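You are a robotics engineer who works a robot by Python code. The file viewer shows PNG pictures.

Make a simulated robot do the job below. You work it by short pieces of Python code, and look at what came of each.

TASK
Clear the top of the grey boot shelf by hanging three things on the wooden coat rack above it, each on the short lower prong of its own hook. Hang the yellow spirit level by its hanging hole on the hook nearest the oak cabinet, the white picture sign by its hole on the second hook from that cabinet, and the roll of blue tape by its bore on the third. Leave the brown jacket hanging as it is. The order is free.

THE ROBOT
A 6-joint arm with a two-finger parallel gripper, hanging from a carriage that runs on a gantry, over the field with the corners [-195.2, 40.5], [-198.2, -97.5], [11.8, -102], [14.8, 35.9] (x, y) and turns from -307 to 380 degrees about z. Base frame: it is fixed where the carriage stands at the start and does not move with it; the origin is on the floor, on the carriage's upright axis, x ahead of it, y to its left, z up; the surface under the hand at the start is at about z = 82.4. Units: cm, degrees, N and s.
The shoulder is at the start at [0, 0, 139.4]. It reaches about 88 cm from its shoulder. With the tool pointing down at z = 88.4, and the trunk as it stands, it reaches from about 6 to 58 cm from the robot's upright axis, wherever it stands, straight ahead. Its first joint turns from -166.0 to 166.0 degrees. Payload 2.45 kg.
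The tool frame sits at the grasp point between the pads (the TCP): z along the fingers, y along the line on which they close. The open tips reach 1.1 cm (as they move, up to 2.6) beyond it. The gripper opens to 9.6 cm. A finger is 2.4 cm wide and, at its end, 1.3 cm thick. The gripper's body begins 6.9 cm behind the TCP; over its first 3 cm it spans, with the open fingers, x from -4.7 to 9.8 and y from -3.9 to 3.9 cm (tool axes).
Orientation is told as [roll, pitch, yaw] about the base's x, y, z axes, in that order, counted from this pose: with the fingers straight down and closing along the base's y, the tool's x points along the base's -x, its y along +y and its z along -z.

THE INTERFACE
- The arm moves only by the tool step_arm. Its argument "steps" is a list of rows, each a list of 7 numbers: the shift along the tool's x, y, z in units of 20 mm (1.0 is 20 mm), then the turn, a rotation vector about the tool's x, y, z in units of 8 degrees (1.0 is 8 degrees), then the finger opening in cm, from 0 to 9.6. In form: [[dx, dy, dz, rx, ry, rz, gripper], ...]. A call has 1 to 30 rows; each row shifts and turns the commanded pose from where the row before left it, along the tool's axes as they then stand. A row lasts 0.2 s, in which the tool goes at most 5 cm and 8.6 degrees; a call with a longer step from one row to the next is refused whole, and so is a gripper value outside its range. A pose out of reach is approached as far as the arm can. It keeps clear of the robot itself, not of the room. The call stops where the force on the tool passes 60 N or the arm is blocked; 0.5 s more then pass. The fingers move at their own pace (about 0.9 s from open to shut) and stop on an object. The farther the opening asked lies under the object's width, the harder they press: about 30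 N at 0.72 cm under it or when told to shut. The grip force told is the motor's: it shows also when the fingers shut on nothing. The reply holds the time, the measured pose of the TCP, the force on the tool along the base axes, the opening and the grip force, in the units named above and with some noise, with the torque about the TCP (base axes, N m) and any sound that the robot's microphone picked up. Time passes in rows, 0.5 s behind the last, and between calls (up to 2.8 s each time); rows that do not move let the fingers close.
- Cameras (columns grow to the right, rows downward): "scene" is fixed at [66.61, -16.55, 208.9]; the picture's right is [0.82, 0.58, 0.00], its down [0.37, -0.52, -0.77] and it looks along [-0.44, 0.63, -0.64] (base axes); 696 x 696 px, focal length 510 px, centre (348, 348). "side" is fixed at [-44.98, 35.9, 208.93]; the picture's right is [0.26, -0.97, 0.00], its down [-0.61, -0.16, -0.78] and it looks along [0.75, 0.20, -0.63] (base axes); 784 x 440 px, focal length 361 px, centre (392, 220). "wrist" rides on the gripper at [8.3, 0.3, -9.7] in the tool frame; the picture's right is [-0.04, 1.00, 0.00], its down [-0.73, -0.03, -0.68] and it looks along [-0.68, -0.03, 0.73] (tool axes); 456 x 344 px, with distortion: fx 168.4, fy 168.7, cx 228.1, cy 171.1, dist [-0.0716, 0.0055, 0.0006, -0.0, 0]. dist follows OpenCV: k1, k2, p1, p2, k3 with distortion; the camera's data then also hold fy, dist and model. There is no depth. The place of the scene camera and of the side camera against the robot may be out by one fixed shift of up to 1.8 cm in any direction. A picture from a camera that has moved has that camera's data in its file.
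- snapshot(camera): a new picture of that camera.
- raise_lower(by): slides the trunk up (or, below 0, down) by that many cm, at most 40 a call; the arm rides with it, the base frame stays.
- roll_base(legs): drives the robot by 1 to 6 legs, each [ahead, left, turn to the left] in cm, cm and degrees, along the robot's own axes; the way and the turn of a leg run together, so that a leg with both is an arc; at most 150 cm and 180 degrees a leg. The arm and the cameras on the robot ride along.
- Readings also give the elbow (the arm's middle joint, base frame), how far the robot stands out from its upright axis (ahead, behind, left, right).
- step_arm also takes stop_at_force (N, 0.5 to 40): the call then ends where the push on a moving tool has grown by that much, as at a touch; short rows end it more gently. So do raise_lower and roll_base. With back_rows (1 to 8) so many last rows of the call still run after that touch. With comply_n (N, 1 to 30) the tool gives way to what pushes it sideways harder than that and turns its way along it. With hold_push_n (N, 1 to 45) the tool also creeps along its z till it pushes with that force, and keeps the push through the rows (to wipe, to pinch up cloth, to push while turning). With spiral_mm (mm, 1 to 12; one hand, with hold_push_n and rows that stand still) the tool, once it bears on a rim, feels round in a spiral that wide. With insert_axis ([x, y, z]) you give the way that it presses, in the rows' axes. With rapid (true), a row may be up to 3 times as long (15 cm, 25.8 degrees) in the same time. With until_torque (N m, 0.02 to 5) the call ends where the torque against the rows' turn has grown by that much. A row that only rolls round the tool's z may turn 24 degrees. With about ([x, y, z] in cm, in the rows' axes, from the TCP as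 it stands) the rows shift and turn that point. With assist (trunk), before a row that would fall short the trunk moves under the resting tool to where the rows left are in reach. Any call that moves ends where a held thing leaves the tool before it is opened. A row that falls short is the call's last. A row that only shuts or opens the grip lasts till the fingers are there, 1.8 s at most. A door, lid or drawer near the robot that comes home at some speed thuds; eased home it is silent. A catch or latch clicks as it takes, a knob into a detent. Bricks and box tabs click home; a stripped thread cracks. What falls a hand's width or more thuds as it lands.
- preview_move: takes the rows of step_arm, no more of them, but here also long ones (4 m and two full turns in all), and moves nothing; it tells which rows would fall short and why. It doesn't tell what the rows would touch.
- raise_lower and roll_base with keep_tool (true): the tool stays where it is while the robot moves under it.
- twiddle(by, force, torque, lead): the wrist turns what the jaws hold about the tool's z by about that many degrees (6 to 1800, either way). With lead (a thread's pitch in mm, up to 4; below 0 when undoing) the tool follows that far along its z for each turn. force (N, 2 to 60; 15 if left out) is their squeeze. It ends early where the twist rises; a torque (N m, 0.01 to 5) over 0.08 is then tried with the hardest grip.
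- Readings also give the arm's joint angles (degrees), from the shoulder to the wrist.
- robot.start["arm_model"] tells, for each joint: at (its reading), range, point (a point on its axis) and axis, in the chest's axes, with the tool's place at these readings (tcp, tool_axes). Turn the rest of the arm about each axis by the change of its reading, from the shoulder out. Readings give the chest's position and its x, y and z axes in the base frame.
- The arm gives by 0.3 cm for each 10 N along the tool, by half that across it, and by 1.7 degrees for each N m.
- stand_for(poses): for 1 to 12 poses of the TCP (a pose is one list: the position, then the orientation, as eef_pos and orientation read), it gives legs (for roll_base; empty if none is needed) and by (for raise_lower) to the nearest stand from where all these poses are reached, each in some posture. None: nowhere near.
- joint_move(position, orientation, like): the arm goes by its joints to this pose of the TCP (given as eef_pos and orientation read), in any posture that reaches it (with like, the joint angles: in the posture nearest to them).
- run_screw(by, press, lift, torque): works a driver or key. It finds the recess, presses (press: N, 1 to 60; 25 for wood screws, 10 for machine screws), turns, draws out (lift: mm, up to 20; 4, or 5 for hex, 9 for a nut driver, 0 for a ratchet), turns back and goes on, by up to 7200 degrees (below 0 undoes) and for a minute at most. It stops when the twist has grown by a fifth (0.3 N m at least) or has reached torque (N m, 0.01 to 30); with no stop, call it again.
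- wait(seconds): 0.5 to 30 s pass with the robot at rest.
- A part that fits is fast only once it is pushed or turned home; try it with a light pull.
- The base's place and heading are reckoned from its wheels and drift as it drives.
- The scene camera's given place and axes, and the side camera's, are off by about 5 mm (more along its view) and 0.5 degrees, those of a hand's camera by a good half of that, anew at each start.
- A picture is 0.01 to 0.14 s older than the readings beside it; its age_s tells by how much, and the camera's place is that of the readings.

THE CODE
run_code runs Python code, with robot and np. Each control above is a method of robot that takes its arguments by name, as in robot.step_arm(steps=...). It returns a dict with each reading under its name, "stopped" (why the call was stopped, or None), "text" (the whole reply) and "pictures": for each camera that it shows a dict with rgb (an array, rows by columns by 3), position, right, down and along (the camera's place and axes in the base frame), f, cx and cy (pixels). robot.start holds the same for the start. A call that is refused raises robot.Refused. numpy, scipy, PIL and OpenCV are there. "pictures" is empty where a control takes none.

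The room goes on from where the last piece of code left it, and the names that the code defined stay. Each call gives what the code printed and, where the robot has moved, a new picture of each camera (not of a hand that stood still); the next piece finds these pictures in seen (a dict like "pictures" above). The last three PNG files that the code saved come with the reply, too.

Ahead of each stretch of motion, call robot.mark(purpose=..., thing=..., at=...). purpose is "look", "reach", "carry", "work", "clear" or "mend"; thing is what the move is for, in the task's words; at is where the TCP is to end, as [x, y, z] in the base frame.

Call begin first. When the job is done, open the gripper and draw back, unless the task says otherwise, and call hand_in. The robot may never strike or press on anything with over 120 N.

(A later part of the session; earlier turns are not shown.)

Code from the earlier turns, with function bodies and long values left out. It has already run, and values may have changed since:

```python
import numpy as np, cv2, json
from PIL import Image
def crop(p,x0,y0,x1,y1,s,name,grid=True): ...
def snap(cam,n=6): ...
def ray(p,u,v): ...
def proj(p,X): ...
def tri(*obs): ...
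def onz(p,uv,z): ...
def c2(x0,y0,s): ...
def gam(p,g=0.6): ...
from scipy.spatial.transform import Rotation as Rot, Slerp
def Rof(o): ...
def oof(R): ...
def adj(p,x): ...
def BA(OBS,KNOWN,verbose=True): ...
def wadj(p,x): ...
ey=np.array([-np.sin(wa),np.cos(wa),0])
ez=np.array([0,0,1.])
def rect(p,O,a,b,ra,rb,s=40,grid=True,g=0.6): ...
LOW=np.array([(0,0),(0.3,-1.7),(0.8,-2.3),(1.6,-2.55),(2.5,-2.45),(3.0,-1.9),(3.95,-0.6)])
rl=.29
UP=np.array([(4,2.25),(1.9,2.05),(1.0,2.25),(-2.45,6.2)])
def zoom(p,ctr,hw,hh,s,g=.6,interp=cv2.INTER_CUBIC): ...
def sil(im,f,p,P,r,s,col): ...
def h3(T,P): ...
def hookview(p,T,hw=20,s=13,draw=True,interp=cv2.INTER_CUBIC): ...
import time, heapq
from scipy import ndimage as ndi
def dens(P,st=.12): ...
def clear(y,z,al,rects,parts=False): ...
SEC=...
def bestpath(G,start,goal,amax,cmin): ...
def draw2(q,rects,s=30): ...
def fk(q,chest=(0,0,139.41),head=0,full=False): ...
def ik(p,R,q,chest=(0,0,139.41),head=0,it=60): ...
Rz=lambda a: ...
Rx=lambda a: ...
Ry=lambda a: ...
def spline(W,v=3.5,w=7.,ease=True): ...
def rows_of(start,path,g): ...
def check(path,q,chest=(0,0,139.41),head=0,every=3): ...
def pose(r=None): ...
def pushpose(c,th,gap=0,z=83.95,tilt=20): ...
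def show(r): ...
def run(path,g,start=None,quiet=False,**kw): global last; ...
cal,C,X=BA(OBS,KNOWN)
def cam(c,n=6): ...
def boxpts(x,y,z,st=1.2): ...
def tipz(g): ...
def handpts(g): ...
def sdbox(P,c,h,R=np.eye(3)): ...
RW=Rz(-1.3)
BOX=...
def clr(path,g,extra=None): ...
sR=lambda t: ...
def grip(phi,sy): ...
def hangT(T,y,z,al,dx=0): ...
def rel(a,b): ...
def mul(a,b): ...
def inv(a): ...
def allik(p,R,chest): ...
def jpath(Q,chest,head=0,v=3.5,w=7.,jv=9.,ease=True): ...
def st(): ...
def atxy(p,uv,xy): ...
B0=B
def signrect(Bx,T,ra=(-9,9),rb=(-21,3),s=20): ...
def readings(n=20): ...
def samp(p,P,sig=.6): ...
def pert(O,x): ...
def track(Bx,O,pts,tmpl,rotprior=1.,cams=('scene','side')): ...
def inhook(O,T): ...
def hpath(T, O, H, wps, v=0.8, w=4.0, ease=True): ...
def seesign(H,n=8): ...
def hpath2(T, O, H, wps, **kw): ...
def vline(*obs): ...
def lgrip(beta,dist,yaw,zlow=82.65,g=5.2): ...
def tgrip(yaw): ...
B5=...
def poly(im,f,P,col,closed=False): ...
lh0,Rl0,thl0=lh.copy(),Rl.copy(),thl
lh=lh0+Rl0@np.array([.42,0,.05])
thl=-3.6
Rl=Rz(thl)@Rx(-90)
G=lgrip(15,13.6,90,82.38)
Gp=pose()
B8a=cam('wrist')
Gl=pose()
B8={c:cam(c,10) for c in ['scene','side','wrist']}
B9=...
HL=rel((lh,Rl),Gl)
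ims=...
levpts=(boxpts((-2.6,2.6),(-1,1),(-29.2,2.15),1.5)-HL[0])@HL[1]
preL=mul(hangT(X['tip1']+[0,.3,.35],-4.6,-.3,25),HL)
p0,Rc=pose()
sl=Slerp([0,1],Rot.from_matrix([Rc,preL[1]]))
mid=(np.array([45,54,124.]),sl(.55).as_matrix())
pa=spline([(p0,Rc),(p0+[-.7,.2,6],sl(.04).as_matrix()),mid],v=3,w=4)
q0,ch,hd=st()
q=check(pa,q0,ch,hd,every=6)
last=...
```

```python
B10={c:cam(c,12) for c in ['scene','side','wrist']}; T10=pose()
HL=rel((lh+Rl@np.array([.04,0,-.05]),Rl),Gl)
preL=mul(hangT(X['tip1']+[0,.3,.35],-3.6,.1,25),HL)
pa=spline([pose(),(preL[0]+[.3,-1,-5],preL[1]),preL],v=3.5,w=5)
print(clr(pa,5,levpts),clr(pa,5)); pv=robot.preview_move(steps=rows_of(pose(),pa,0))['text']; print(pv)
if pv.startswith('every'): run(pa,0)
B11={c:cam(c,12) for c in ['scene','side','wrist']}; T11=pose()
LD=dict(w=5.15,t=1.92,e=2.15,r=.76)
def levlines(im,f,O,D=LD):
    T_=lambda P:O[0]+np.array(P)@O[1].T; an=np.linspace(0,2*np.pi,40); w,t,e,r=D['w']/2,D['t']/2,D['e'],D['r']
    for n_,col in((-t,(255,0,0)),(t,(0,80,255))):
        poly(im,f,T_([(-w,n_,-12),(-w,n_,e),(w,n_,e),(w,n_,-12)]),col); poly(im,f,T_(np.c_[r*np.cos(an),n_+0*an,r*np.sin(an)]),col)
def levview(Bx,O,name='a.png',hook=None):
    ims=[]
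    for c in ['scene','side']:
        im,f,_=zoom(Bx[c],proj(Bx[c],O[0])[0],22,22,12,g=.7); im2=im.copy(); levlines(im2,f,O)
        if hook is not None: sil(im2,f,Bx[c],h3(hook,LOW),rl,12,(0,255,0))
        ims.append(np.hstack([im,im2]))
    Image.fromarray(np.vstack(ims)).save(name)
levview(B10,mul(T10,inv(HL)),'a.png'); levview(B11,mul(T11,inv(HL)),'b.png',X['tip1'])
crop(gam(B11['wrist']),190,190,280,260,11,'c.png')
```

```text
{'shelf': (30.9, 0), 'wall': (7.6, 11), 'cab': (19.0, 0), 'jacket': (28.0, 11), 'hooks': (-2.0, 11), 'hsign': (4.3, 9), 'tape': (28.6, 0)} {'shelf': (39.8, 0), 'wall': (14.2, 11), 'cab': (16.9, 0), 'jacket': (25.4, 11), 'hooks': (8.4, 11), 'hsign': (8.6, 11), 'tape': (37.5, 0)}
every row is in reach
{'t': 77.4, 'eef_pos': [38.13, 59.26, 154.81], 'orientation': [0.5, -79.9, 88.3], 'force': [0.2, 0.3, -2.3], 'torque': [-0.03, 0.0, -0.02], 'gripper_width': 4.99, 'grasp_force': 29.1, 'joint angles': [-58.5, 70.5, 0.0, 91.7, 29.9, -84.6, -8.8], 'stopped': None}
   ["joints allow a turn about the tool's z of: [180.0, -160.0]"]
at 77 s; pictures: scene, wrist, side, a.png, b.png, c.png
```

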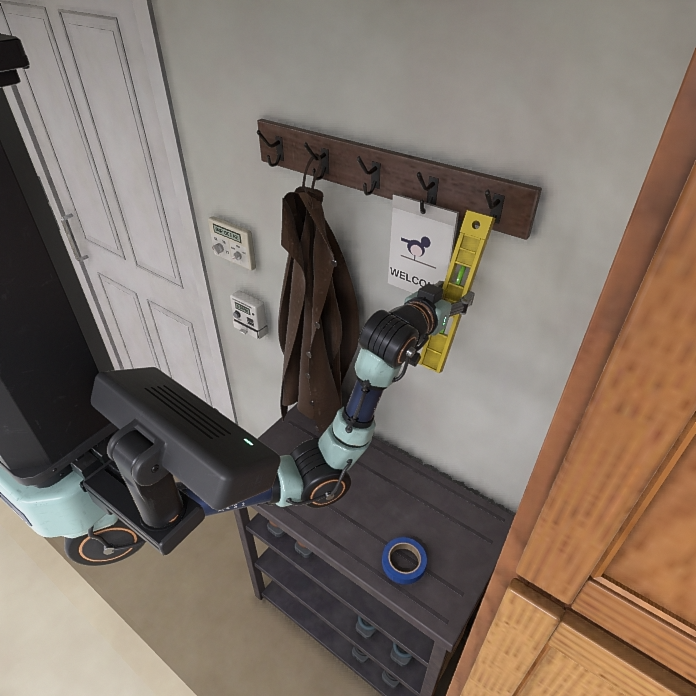

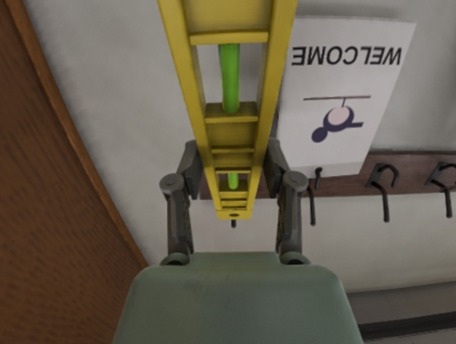

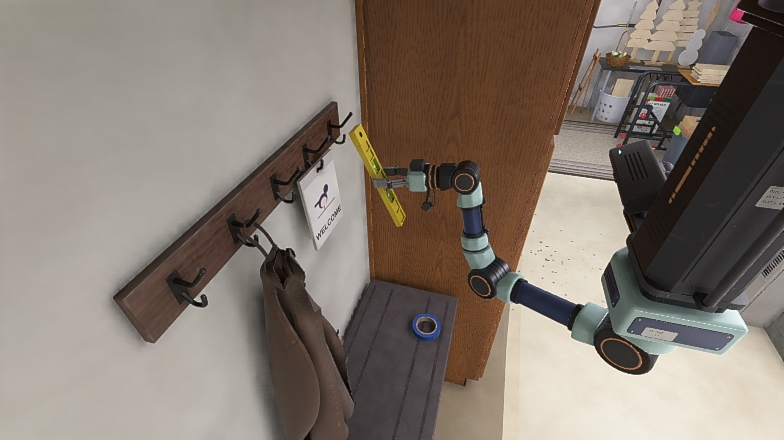

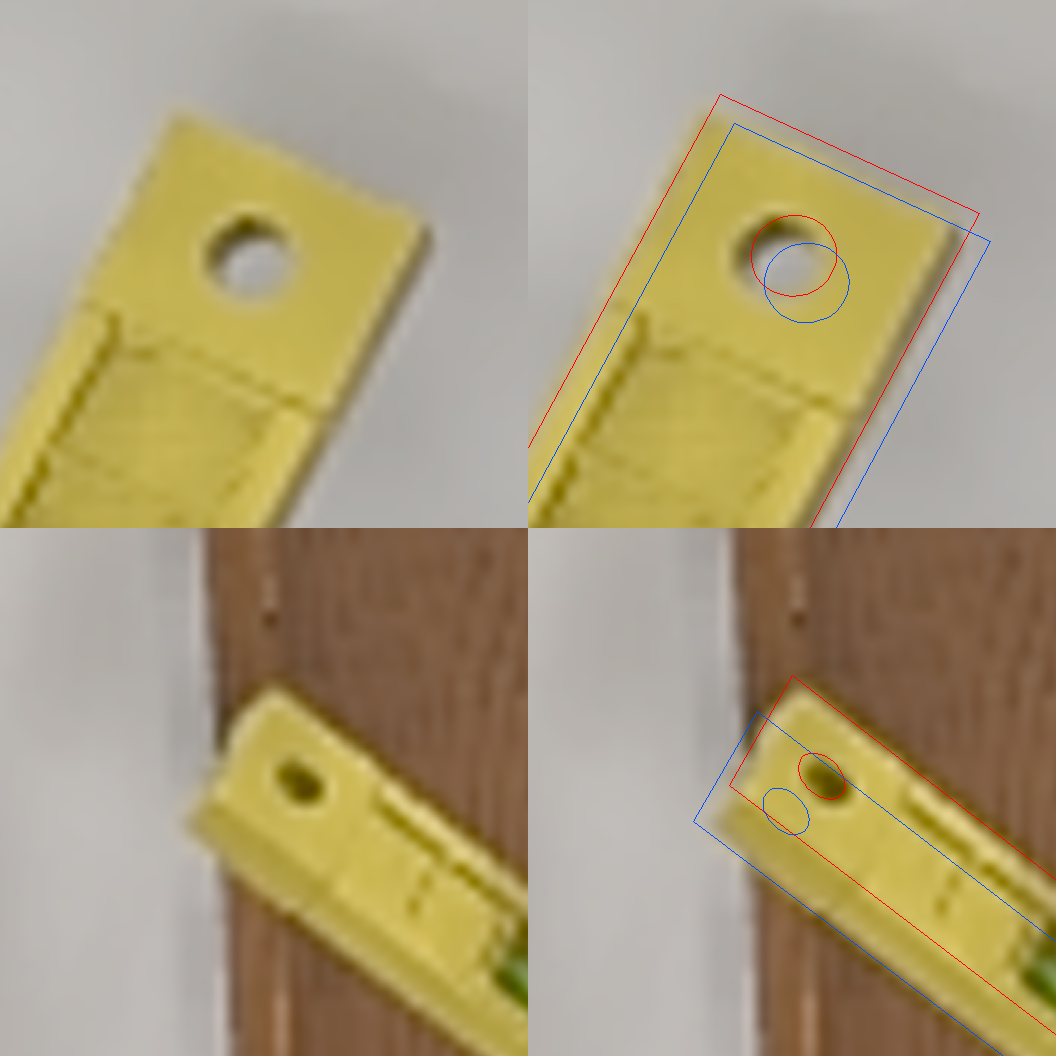

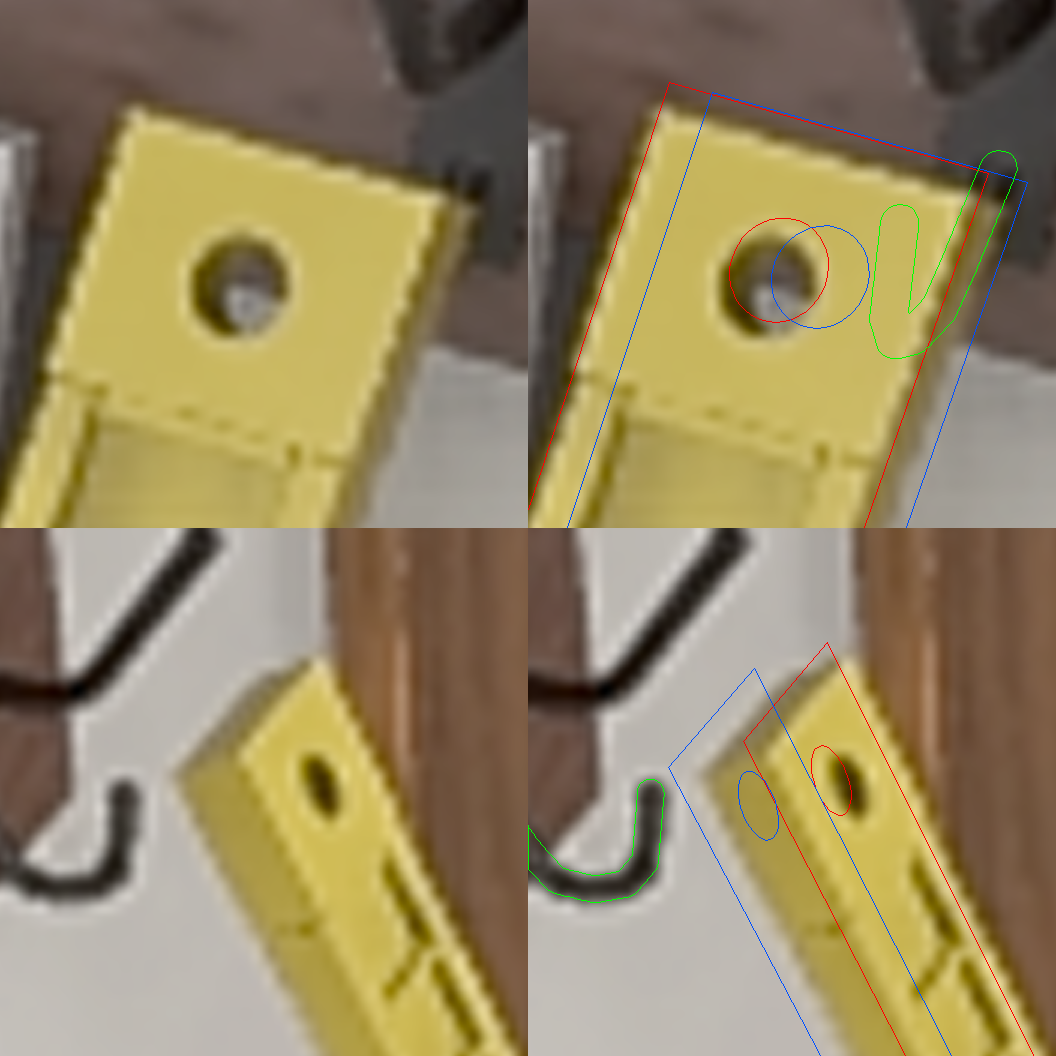

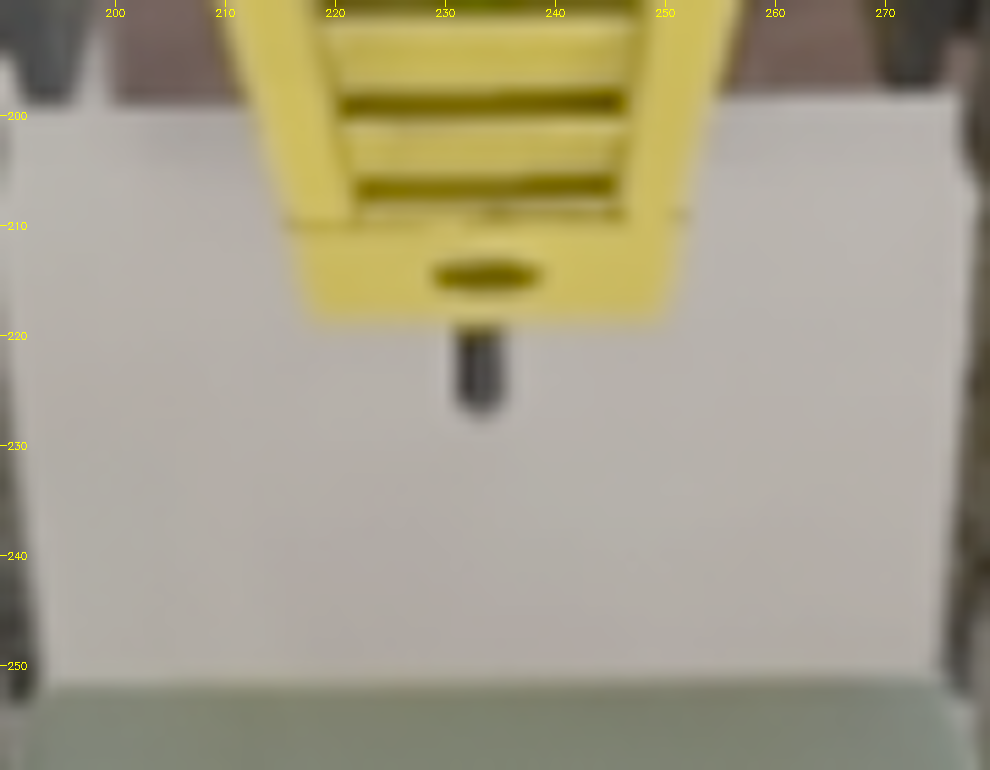

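```python
def rays(p,x0,y0,n,ss):
    g=(np.arange(n*ss)+.5)/ss-.5; U,V=np.meshgrid(x0+g,y0+g)
    rs=np.random.RandomState(0); U=U+rs.uniform(-.5,.5,U.shape)/ss; V=V+rs.uniform(-.5,.5,U.shape)/ss
    if 'dist' in p:
        K=np.array([[p['f'],0,p['cx']],[0,p['fy'],p['cy']],[0,0,1]])
        xy=cv2.undistortPointsIter(np.stack([U,V],-1).reshape(-1,1,2),K,np.array(p['dist']),None,None,(3,30,1e-7)).reshape(U.shape+(2,)); x,y=xy[...,0],xy[...,1]
    else: x=(U-p['cx'])/p['f']; y=(V-p['cy'])/p['f']
    return x[...,None]*p['right']+y[...,None]*p['down']+p['along']
def levcls(o,d,D):
    lo=np.array([-D['w']/2,-D['t']/2,-29]); hi=np.array([D['w']/2,D['t']/2,D['e']])
    t1=(lo-o)/d; t2=(hi-o)/d; tn=np.minimum(t1,t2); tf=np.maximum(t1,t2); ax=tn.argmax(-1); t=tn.max(-1); hit=t<tf.min(-1)
    P=o+t[...,None]*d; Pb=o+tf[...,1:2]*d
    c=np.where(hit,1+ax,0); hole=(c==2)&(np.hypot(P[...,0],P[...,2])<D['r'])
    c[hole]=4; c[hole&(np.hypot(Pb[...,0],Pb[...,2])<D['r'])]=0
    c[(c==2)&(P[...,2]<-2.3)&(np.abs(P[...,0])<1.6)]=5
    return c
def psf(a,ss,s1,k,s2):
    n=a.shape[0]//ss; a=cv2.GaussianBlur(a.astype(np.float32),(0,0),s1*ss).reshape(n,ss,n,ss).mean((1,3))
    return a+k*(a-cv2.GaussianBlur(a,(0,0),s2))
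YC=np.array([[.3,.59,.11],[-.17,-.33,.5],[.5,-.42,-.08]])
PS={'scene':[.55,.9,1.1],'side':[.55,.9,1.1]}
class Patch:
    def __init__(s,c,p,bg,ctr,rad,ss=5,hook=None):
        s.c=c;s.p=p;s.ss=ss; uv=proj(p,ctr)[0]; R=rad*p['f']/((ctr-p['position'])@p['along']); h=int(R+4); s.n=2*h; s.x0,s.y0=int(uv[0])-h,int(uv[1])-h
        s.d=rays(p,s.x0,s.y0,s.n,ss); cut=lambda q:q['rgb'][s.y0:s.y0+s.n,s.x0:s.x0+s.n].astype(float)@YC.T
        s.im=cut(p); s.bg=cut(bg); yy,xx=np.mgrid[:s.n,:s.n]; s.m=np.hypot(xx+s.x0-uv[0],yy+s.y0-uv[1])<R
        if hook is not None:
            for P in hook:
                for q in proj(p,P): s.m&=np.hypot(xx+s.x0-q[0],yy+s.y0-q[1])>(2.9 if c=='scene' else 2.3)
    def res(s,cls,nc,show=False):
        s1,k,sc_=PS[s.c]; out=[]; pic=[]
        cov=[(cls==i) for i in range(nc)]
        L=[psf(a,s.ss,s1,k,1.2) for a in cov]; Cc=[psf(a,s.ss,sc_,0,1) for a in cov]
        for ch_,F in enumerate((L,Cc,Cc)):
            M=np.stack([F[0]*s.bg[...,ch_]]+F,-1); A_=M[s.m]; b=s.im[...,ch_][s.m]
            co=np.linalg.solve(A_.T@A_+1e-2*np.eye(nc+1),A_.T@b); out.append(A_@co-b); pic.append(M@co)
        if show: return np.clip(np.hstack([s.im,np.stack(pic,-1)*s.m[...,None]])@np.linalg.inv(YC).T,0,255).astype(np.uint8)
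        return np.concatenate(out)
def gn(f,x,h,it=8):
    x=np.array(x,float); h=np.broadcast_to(h,x.shape)
    for _ in range(it):
        r=f(x); J=np.stack([(f(x+np.eye(len(x))[i]*h[i])-f(x-np.eye(len(x))[i]*h[i]))/2/h[i] for i in range(len(x))],1)
        w=1/np.sqrt(1+(r/8)**2); d=-np.linalg.solve(J.T@(J*w[:,None])+1e-3*np.eye(len(x)),J.T@(r*w)); x+=np.clip(d,-8*h,8*h)
        if np.abs(d/h).max()<.1: break
    return x,np.sqrt(np.mean(f(x)**2))
def lres(P,O,D,show=False): return P.res(levcls(O[1].T@(P.p['position']-O[0]),P.d@O[1],D),6,show)
O11=mul(T11,inv(HL)); O10=mul(T10,inv(HL))
PA=[Patch(c,B11[c],B10[c],O11[0]+[0,-.4,-.2],4.2) for c in PS]; PB=[Patch(c,B10[c],B9[c],O10[0]+[0,-.3,-.1],4.2) for c in PS]
def f(x):
    D=dict(zip('wter',x[6:10])); PS['scene']=list(x[10:13]); PS['side']=list(x[13:16])
    return np.concatenate([lres(P,(O11[0]+x[:3],O11[1]),D) for P in PA]+[lres(P,(O10[0]+x[3:6],O10[1]),D) for P in PB])
t0=time.time(); x,e=gn(f,[0,-.5,-.15,0,-.3,-.1,5.1,1.7,2.1,.75,.55,.9,1.1,.55,.9,1.1],.04,6); print(x,e,time.time()-t0)
LD=dict(zip('wter',x[6:10])); o=(O11[0]+x[:3],O11[1]); print(inhook(o,X['tip1']))
levview(B11,o,'a.png',X['tip1'])
Image.fromarray(np.vstack([cv2.resize(lres(P,o,LD,True),(1000,500),interpolation=cv2.INTER_CUBIC) for P in PA])).save('b.png')
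```

```text
[ 0.02 -0.5  -0.06 -0.21 -0.26  0.04  4.99  1.74  1.99  0.75  0.18  0.39  1.02  0.12  0.34  1.11] 5.6148049503273265 13.796107769012451
[-0.11 -3.95  0.43 24.9   0.14  0.12]
at 77 s; pictures: a.png, b.png
```

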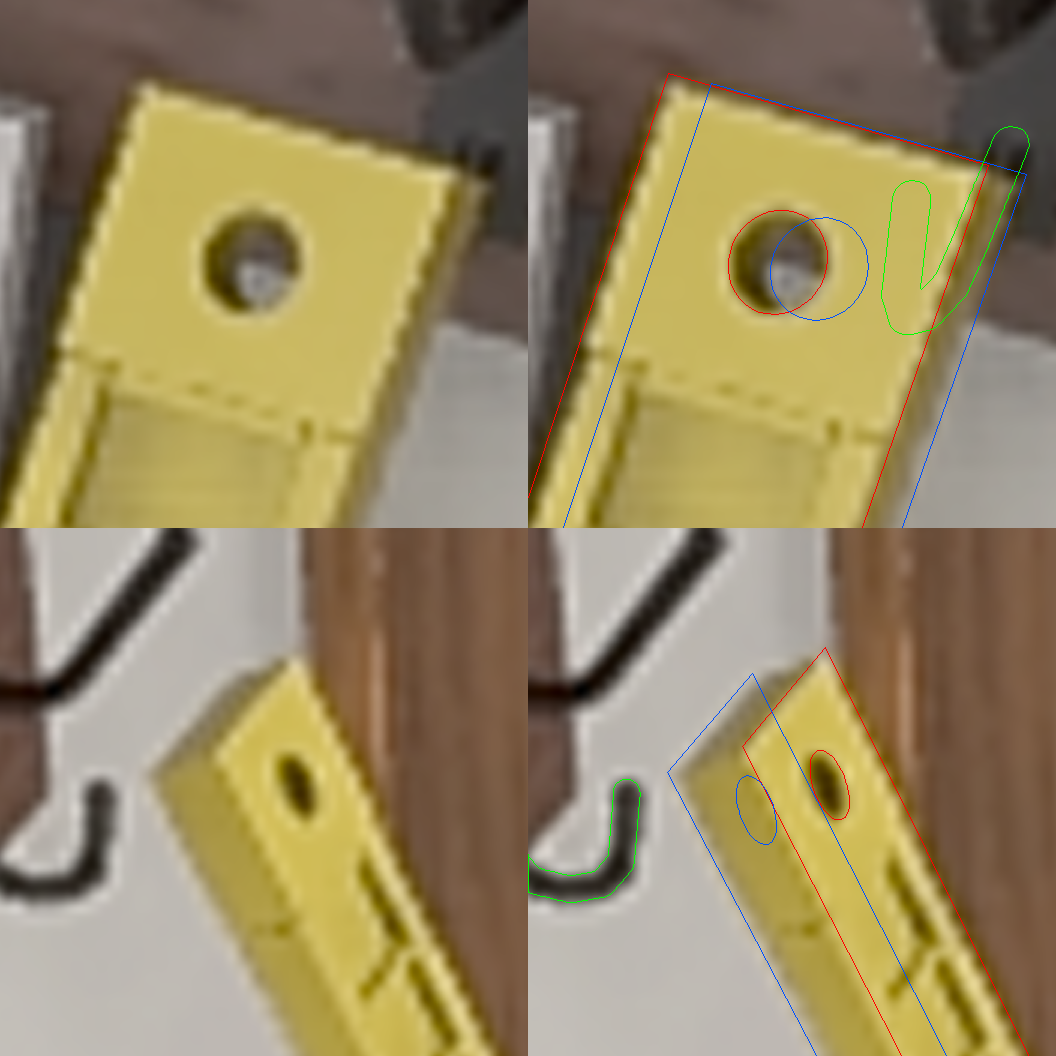

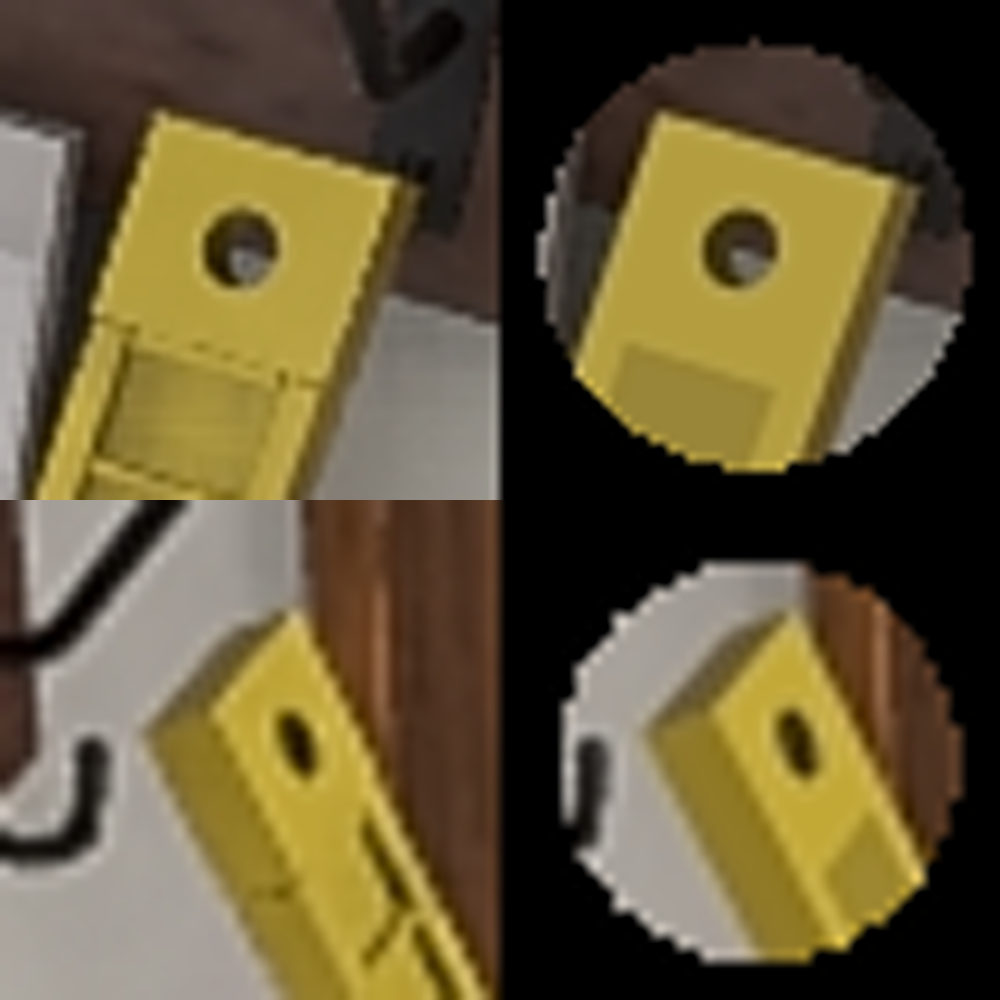

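```python
def raycap(o,d,P,r):
    # returns hit mask, depth, normal for a tapered polyline of capsules
    best=np.full(d.shape[:2],9e9); N=np.zeros(d.shape)
    for a,b,ra,rb in zip(P[:-1],P[1:],r[:-1],r[1:]):
        w=a-o; e=b-a; de=d@e; dw=d@w
        s=np.clip((de*dw-w@e)/(e@e-de*de+1e-9),0,1); t=dw+s*de
        v=t[...,None]*d-w-s[...,None]*e; rr=ra+(rb-ra)*s; h2=rr*rr-(v*v).sum(-1); h=np.sqrt(np.maximum(h2,0))
        m=(h2>0)&(t-h<best); best[m]=(t-h)[m]
        n=(v-h[...,None]*d); eu=e/(np.linalg.norm(e)+1e-9); n=n-((n@eu)*((s>0)&(s<1)))[...,None]*eu
        N[m]=(n/(np.linalg.norm(n,axis=-1,keepdims=True)+1e-9))[m]
    return best,N
HP=[]
for c in PS:
    for k in ['tip1','tip2','tip3','tip5']:
        P=Patch(c,C[c],C[c],X[k]+.9*ey+.2*ez,3.7,ss=4); P.k=k; P.dl=P.d@RW; P.dl/=np.linalg.norm(P.dl,axis=-1,keepdims=True)
        if k=='tip1' and c=='side':
            yy,xx=np.mgrid[:P.n,:P.n]
            for q in proj(C[c],h3(X['tip2'],dens(UP))): P.m&=np.hypot(xx+P.x0-q[0],yy+P.y0-q[1])>3.5
        HP.append(P)
KS=['tip1','tip2','tip3','tip5']
def unpack(x):
    L=np.vstack([[0,0],[0,-1e-3],x[:10].reshape(5,2),LOW0[-1]]); U=np.vstack([UP0[0],x[10:16].reshape(3,2),UP0[-1]])
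    return L,np.r_[x[16],[x[17]]*7],U,np.array([x[19]+.08,x[19],x[18],x[18],x[18]])
def hres(P,x,show=False):
    L,rL,U,rU=unpack(x); i=KS.index(P.k); o=RW.T@(P.p['position']-X[P.k])-x[25+3*i:28+3*i]; d=P.dl
    f3=lambda Q:np.c_[np.zeros(len(Q)),Q]
    b1,N1=raycap(o,d,f3(L[1:]),rL[1:]); b0,N0=raycap(o,d,f3(L[:2]),[rL[0]]*2); m=b0<b1; b1[m]=b0[m];N1[m]=N0[m]
    b2,N2=raycap(o,d,f3(U),rU); m=b2<b1; b1[m]=b2[m]; N1[m]=N2[m]
    tp=(4.05-o[1])/d[...,1]; Q=o+tp[...,None]*d; hit=b1<tp
    plate=(np.abs(Q[...,0])<x[20])&(Q[...,2]>x[21])&(Q[...,2]<x[22])&~hit
    Q=o+((4.3-o[1])/d[...,1])[...,None]*d; board=(Q[...,2]>x[23])&~plate&~hit
    if i==0: board&=Q[...,0]<x[24]
    F=[plate,board,~(plate|board|hit),hit,hit*N1[...,0],hit*N1[...,1],hit*N1[...,2],hit*N1[...,1]**2]
    s1,k,_=PS[P.c]; M=np.stack([psf(a,P.ss,max(s1,.2),k,1.2) for a in F],-1); A_=M[P.m]; b=P.im[...,0][P.m]
    co=np.linalg.solve(A_.T@A_+np.diag([1e-3]*4+[.5]*4),A_.T@b)
    if show: return np.clip(np.vstack([P.im[...,0],(M@co)*P.m])*1.4,0,255).astype(np.uint8)
    return A_@co-b
LOW0,UP0=LOW.copy(),UP.copy()
x0=np.r_[LOW0[1:6].ravel(),1.9,2.05,1.15,2.17,.6,2.7,.31,.29,.33,.35,.95,-1.9,3.3,-3.85,6.9,np.zeros(12)]
f=lambda x:np.concatenate([hres(P,x) for P in HP]+[(x-x0)*40])
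t0=time.time(); xh,e=gn(f,x0,.04,4); print(e,time.time()-t0); print(*unpack(xh),xh[20:25],xh[25:].reshape(4,3),sep='\n')
L,rL,U,rU=unpack(xh); D_=dens(U,.02); j=np.argmin(np.linalg.norm(D_,axis=1)); print('gap',np.linalg.norm(D_[j])-rL[0]-rU[2],D_[j],np.degrees(np.arctan2(*D_[j])))
ims=[cv2.resize(hres(P,xh,True),(250,500),interpolation=cv2.INTER_CUBIC) for P in HP]
Image.fromarray(np.vstack([np.hstack(ims[:4]),np.hstack(ims[4:])])).save('a.png')
```

```text
11.337536210740181 94.21096754074097
[[ 0.    0.  ]
 [ 0.   -0.  ]
 [ 0.22 -1.66]
 [ 0.79 -2.28]
 [ 1.66 -2.52]
 [ 2.47 -2.45]
 [ 3.07 -1.94]
 [ 3.95 -0.6 ]]
[0.34 0.33 0.33 0.33 0.33 0.33 0.33 0.33]
[[ 4.    2.25]
 [ 1.81  2.08]
 [ 1.15  2.16]
 [ 0.43  2.66]
 [-2.45  6.2 ]]
[0.46 0.38 0.35 0.35 0.35]
[ 1.15 -2.12  3.3  -3.75  6.85]
[[ 0.04  0.   -0.09]
 [ 0.04  0.06 -0.11]
 [ 0.02  0.04 -0.11]
 [ 0.01  0.07 -0.02]]
gap 1.7619287225570077 [1.15 2.16] 27.91048530884999
at 77 s; pictures: a.png
```

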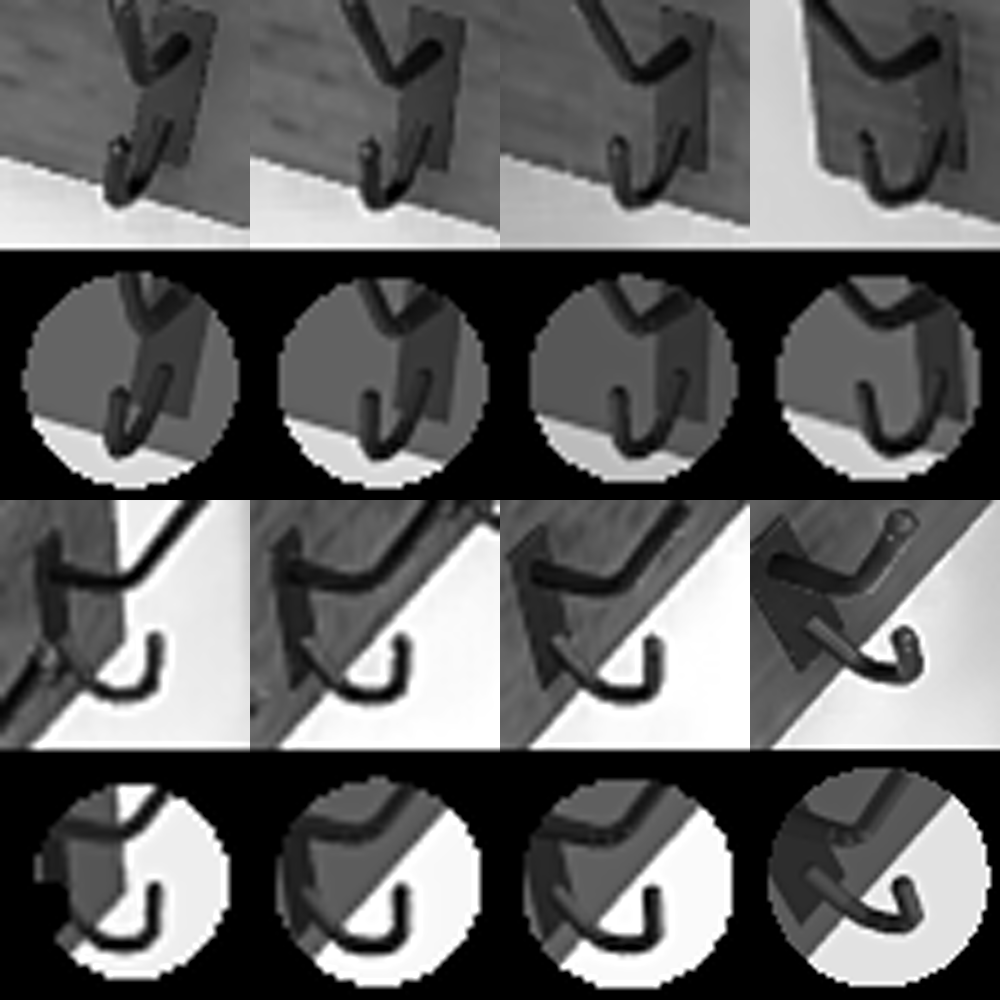

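```python
LOW=L[1:].copy(); LOW[0]=0; UP=U.copy(); rl=.325; ru=.35
TIP={k:X[k]+RW@xh[25+3*i:28+3*i] for i,k in enumerate(KS)}
SEC['level']=[(.75,2.0,1.76),(-29,-.75,1.76)]
ys=np.arange(-3.2,2.6,.05); zs=np.arange(-3.1,1.6,.05); als=np.arange(0,70.1,2.5)
G_=clear(ys[:,None,None],zs[None,:,None],als[None,None,:],SEC['level'])
# best constant entry tilt
for ia in range(8,25,2):
    lo,hi=-.2,.5
    for _ in range(8):
        m=(lo+hi)/2; Lb,_n=ndi.label(G_[...,ia]>m,np.ones((3,3))); a=np.radians(als[ia])
        inside=(ys[:,None]*np.cos(a)-zs[None]*np.sin(a)>-.2)&(np.hypot(ys[:,None],zs[None])<1)
        if (set(np.unique(Lb[0]))-{0})&set(np.unique(Lb[inside])): lo=m
        else: hi=m
    print(als[ia],round(lo,2),end=' | ')
P=bestpath(G_,(-3,.2,30),(1.7,-2.55,2),62.5,.04)
for q in P[::5]: print(q,round(float(clear(*q,SEC['level'])),2))
```

```text
20.0 -0.2 | 25.0 -0.19 | 30.0 -0.12 | 35.0 -0.03 | 40.0 0.01 | 45.0 0.1 | 50.0 0.05 | 55.0 -0.02 | 60.0 -0.08 | [-3.   0.2 30. ] 1.49
[-2.75  0.2  30.  ] 1.28
[-2.5  0.2 30. ] 1.06
[-2.25  0.2  30.  ] 0.84
[-2.   0.2 30. ] 0.63
[-1.75  0.35 22.5 ] 0.63
[-1.5   0.35 22.5 ] 0.49
[-1.25  0.35 22.5 ] 0.37
[-1.    0.35 27.5 ] 0.27
[-0.75  0.3  35.  ] 0.24
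[-0.5  0.1 42.5] 0.16
[-0.25 -0.15 55.  ] 0.13
[-0.05 -0.35 62.5 ] 0.18
[-0.  -0.6 62.5] 0.15
[ 0.1  -0.85 62.5 ] 0.12
[ 0.25 -1.1  62.5 ] 0.14
[ 0.3  -1.35 62.5 ] 0.2
[ 0.45 -1.6  57.5 ] 0.2
[ 0.7  -1.85 45.  ] 0.18
[ 0.95 -2.1  35.  ] 0.16
[ 1.2 -2.2 22.5] 0.19
[ 1.45 -2.25 12.5 ] 0.21
[ 1.7  -2.35  2.5 ] 0.2
at 77 s; pictures: none, as the robot has not moved
```

```python
def bestz(y,al,sec,z0=-.3,z1=1.2):
    zz=np.arange(z0,z1,.01); c=clear(y,zz,al,sec); return round(zz[c.argmax()],2),round(c.max(),2)
print([(y,al,bestz(y,al,SEC['level'])) for y,al in[(-2.2,30),(-1.6,32),(-1.25,33),(-1,34),(-.75,37),(-.5,43)]])
def seelev(d0,n=10):
    Bx={c:cam(c,n) for c in ['scene','side','wrist']}; Or=mul(pose(),inv(HL)); T=TIP['tip1']
    hk=[h3(T,dens(LOW[:3])),h3(T,dens(UP))]
    Ps=[Patch(c,Bx[c],B10[c],Or[0]+d0,4.2,hook=hk) for c in PS]
    x,e=gn(lambda x:np.concatenate([lres(P,(Or[0]+x,Or[1]),LD) for P in Ps]),d0,.04,6)
    o=(Or[0]+x,Or[1]); h=inhook(o,T); print('d',x,round(e,1),'in hook',h,'clear',np.array(clear(*h[1:4],SEC['level'],True)))
    a=B11['wrist']['rgb'][208:219,222:246].mean(2).astype(np.float32); b=Bx['wrist']['rgb'][200:227,214:254].mean(2).astype(np.float32)
    z=lambda m:cv2.resize(m,None,fx=8,fy=8,interpolation=cv2.INTER_CUBIC)
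    print('hole shift in wrist px',np.array(cv2.minMaxLoc(cv2.matchTemplate(z(b),z(a),cv2.TM_CCOEFF_NORMED))[3])/8-8)
    levview(Bx,o,'a.png',T); return o,x,Bx
dL=o[0]-O11[0]
pb=hpath2(TIP['tip1'],o,HL,[(-2.2,.7,30),(-1.25,bestz(-1.25,33,SEC['level'])[0],33)],v=.5,w=2)
run(pb,0,stop_at_force=2.5)
o,dL,Bx=seelev(dL)
```

```text
[(-2.2, 30, (np.float64(0.44), np.float64(0.92))), (-1.6, 32, (np.float64(0.54), np.float64(0.51))), (-1.25, 33, (np.float64(0.51), np.float64(0.34))), (-1, 34, (np.float64(0.45), np.float64(0.27))), (-0.75, 37, (np.float64(0.32), np.float64(0.23))), (-0.5, 43, (np.float64(0.11), np.float64(0.16)))]
{'t': 79.5, 'eef_pos': [38.33, 60.55, 155.92], 'orientation': [-1.3, -71.9, 90.0], 'force': [-0.4, 0.5, -1.6], 'torque': [0.01, -0.03, 0.03], 'gripper_width': 4.99, 'grasp_force': 29.9, 'joint angles': [-59.4, 77.8, 0.0, 82.1, 27.7, -90.3, -10.0], 'stopped': None}
   ["joints allow a turn about the tool's z of: [180.0, -160.0]"]
d [ 0.06 -0.53 -0.09] 5.5 in hook [-0.02 -1.17  0.49 32.9  -0.27 -0.17] clear [0.32 0.32 3.39]
hole shift in wrist px [0. 0.]
at 80 s; pictures: scene, wrist, side, a.png
```

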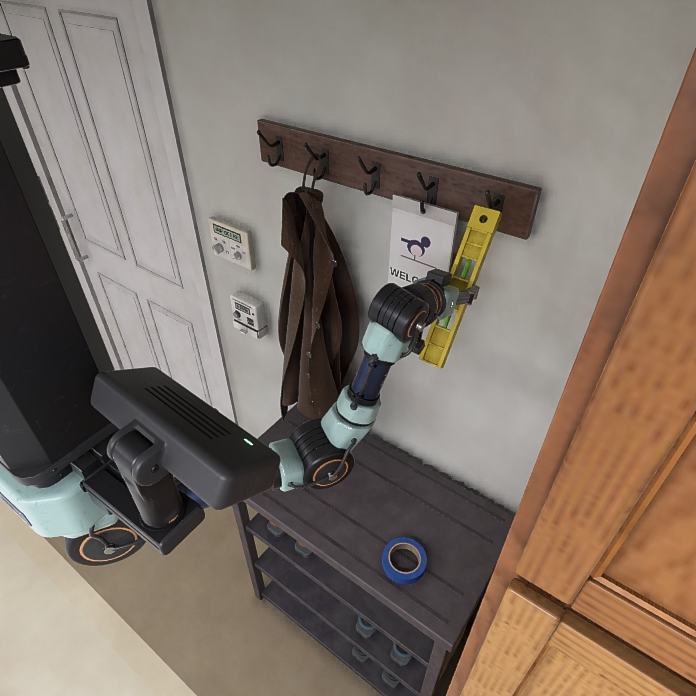

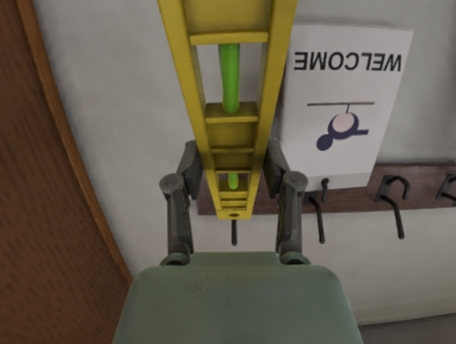

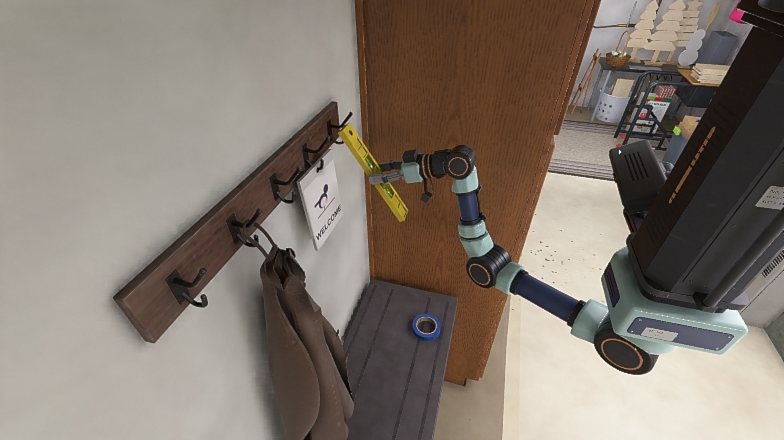

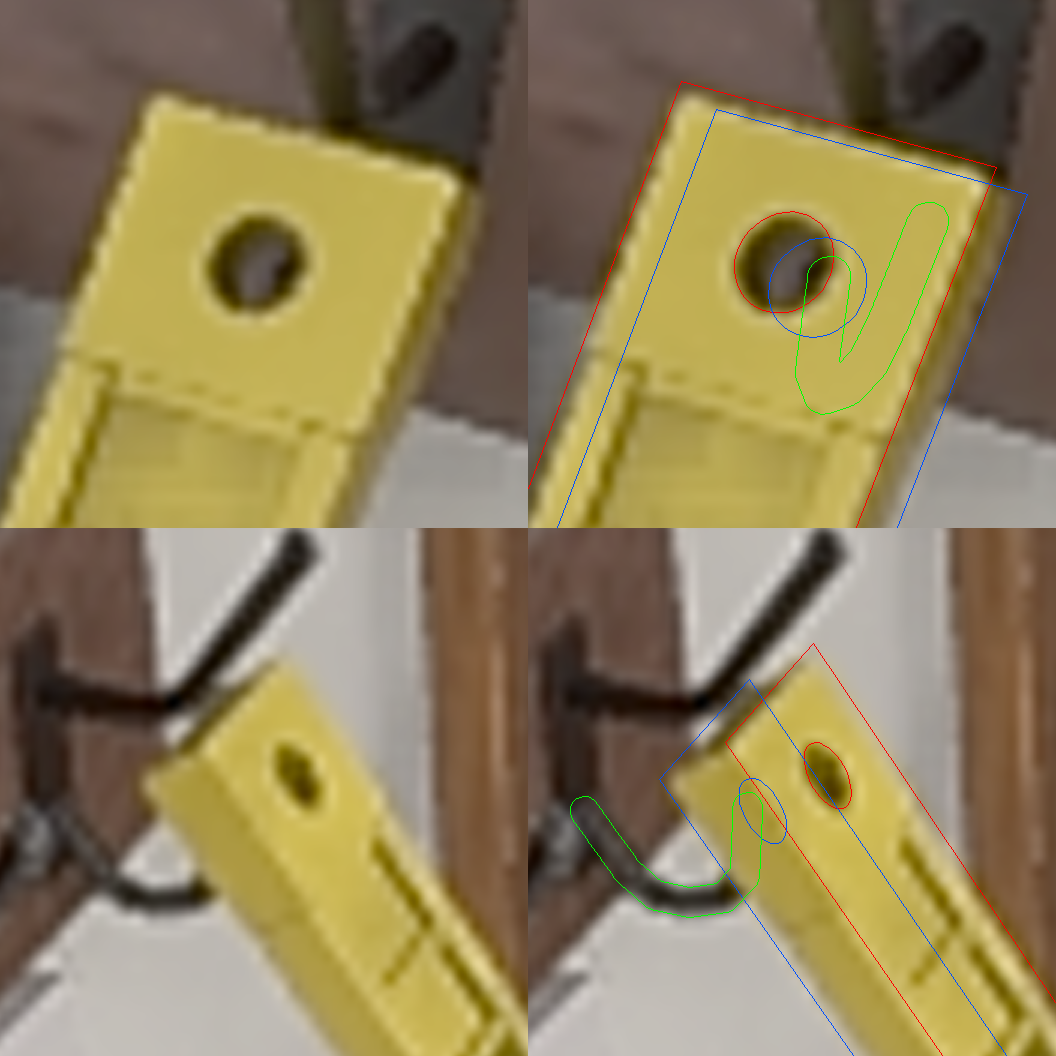

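```python
W12=Bx['wrist']
pb=hpath2(TIP['tip1'],o,HL,[(-.75,.31,38),(-.5,.1,44),(-.25,-.15,55)],v=.2,w=2.2)
run(pb,0,stop_at_force=3)
o,dL,Bx=seelev(dL)
```

```text
{'t': 82.6, 'eef_pos': [38.46, 58.02, 159.34], 'orientation': [0.1, -50.0, 88.5], 'force': [0.6, -0.3, -1.3], 'torque': [-0.05, -0.01, 0.01], 'gripper_width': 4.99, 'grasp_force': 30.0, 'joint angles': [-60.3, 97.3, 0.0, 57.8, 22.4, -107.4, -12.0], 'stopped': None}
   ["joints allow a turn about the tool's z of: [180.0, -160.0]"]
d [-0.13 -0.34 -0.2 ] 5.7 in hook [ 0.08 -0.28 -0.19 54.8   0.24 -0.02] clear [0.09 0.22 2.19]
hole shift in wrist px [0.25 0.  ]
at 83 s; pictures: scene, wrist, side, a.png
```

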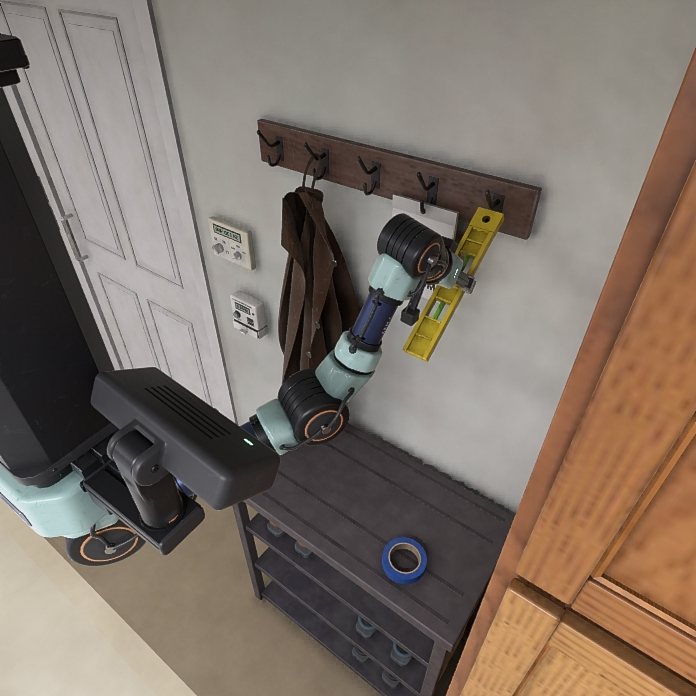

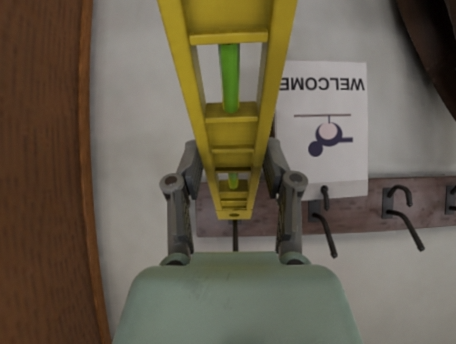

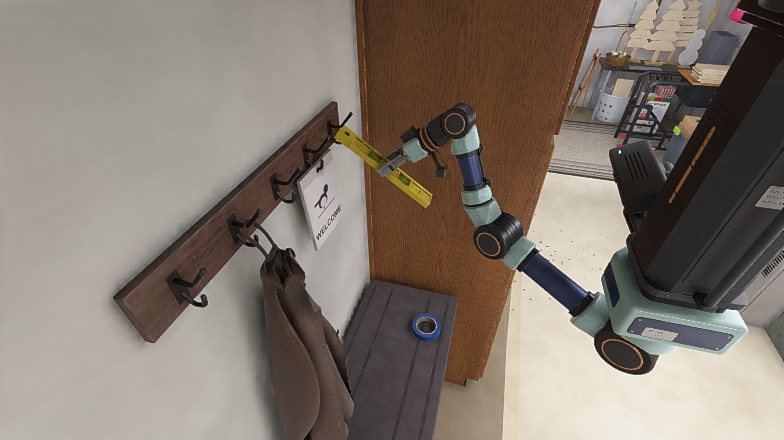

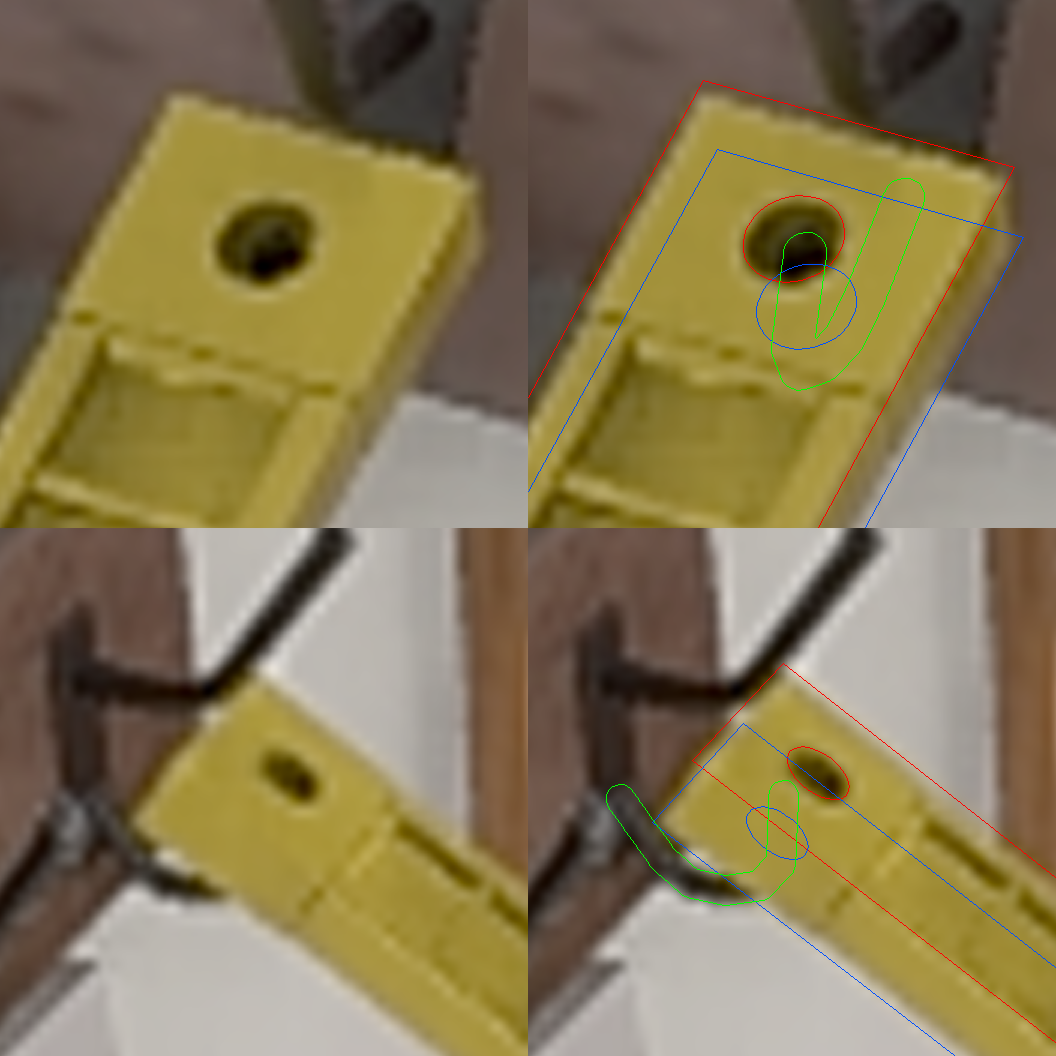

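```python
W13=Bx['wrist']
pb=hpath2(TIP['tip1'],o,HL,[(-.04,-.45,62,-.02),(.13,-.9,64.5,-.02),(.3,-1.38,62,-.02)],v=.2,w=2)
pv=robot.preview_move(steps=rows_of(pose(),pb,0))['text']; print(pv)
if pv.startswith('every'):
    run(pb,0,stop_at_force=3)
    o,dL,Bx=seelev(dL)
```

```text
every row is in reach
{'t': 85.2, 'eef_pos': [38.27, 57.99, 159.64], 'orientation': [-0.2, -42.5, 89.1], 'force': [-0.5, -0.2, -0.8], 'torque': [-0.01, 0.0, 0.03], 'gripper_width': 4.99, 'grasp_force': 29.5, 'joint angles': [-61.4, 105.4, 0.0, 42.3, 19.0, -107.6, -15.1], 'stopped': None}
   ["joints allow a turn about the tool's z of: [180.0, -150.0]"]
d [ 0.04 -0.32 -0.14] 6.8 in hook [-0.04  0.43 -1.43 62.3  -0.2  -0.01] clear [0.14 1.46 1.44]
hole shift in wrist px [ 0.   -0.12]
at 85 s; pictures: scene, wrist, side, a.png
```

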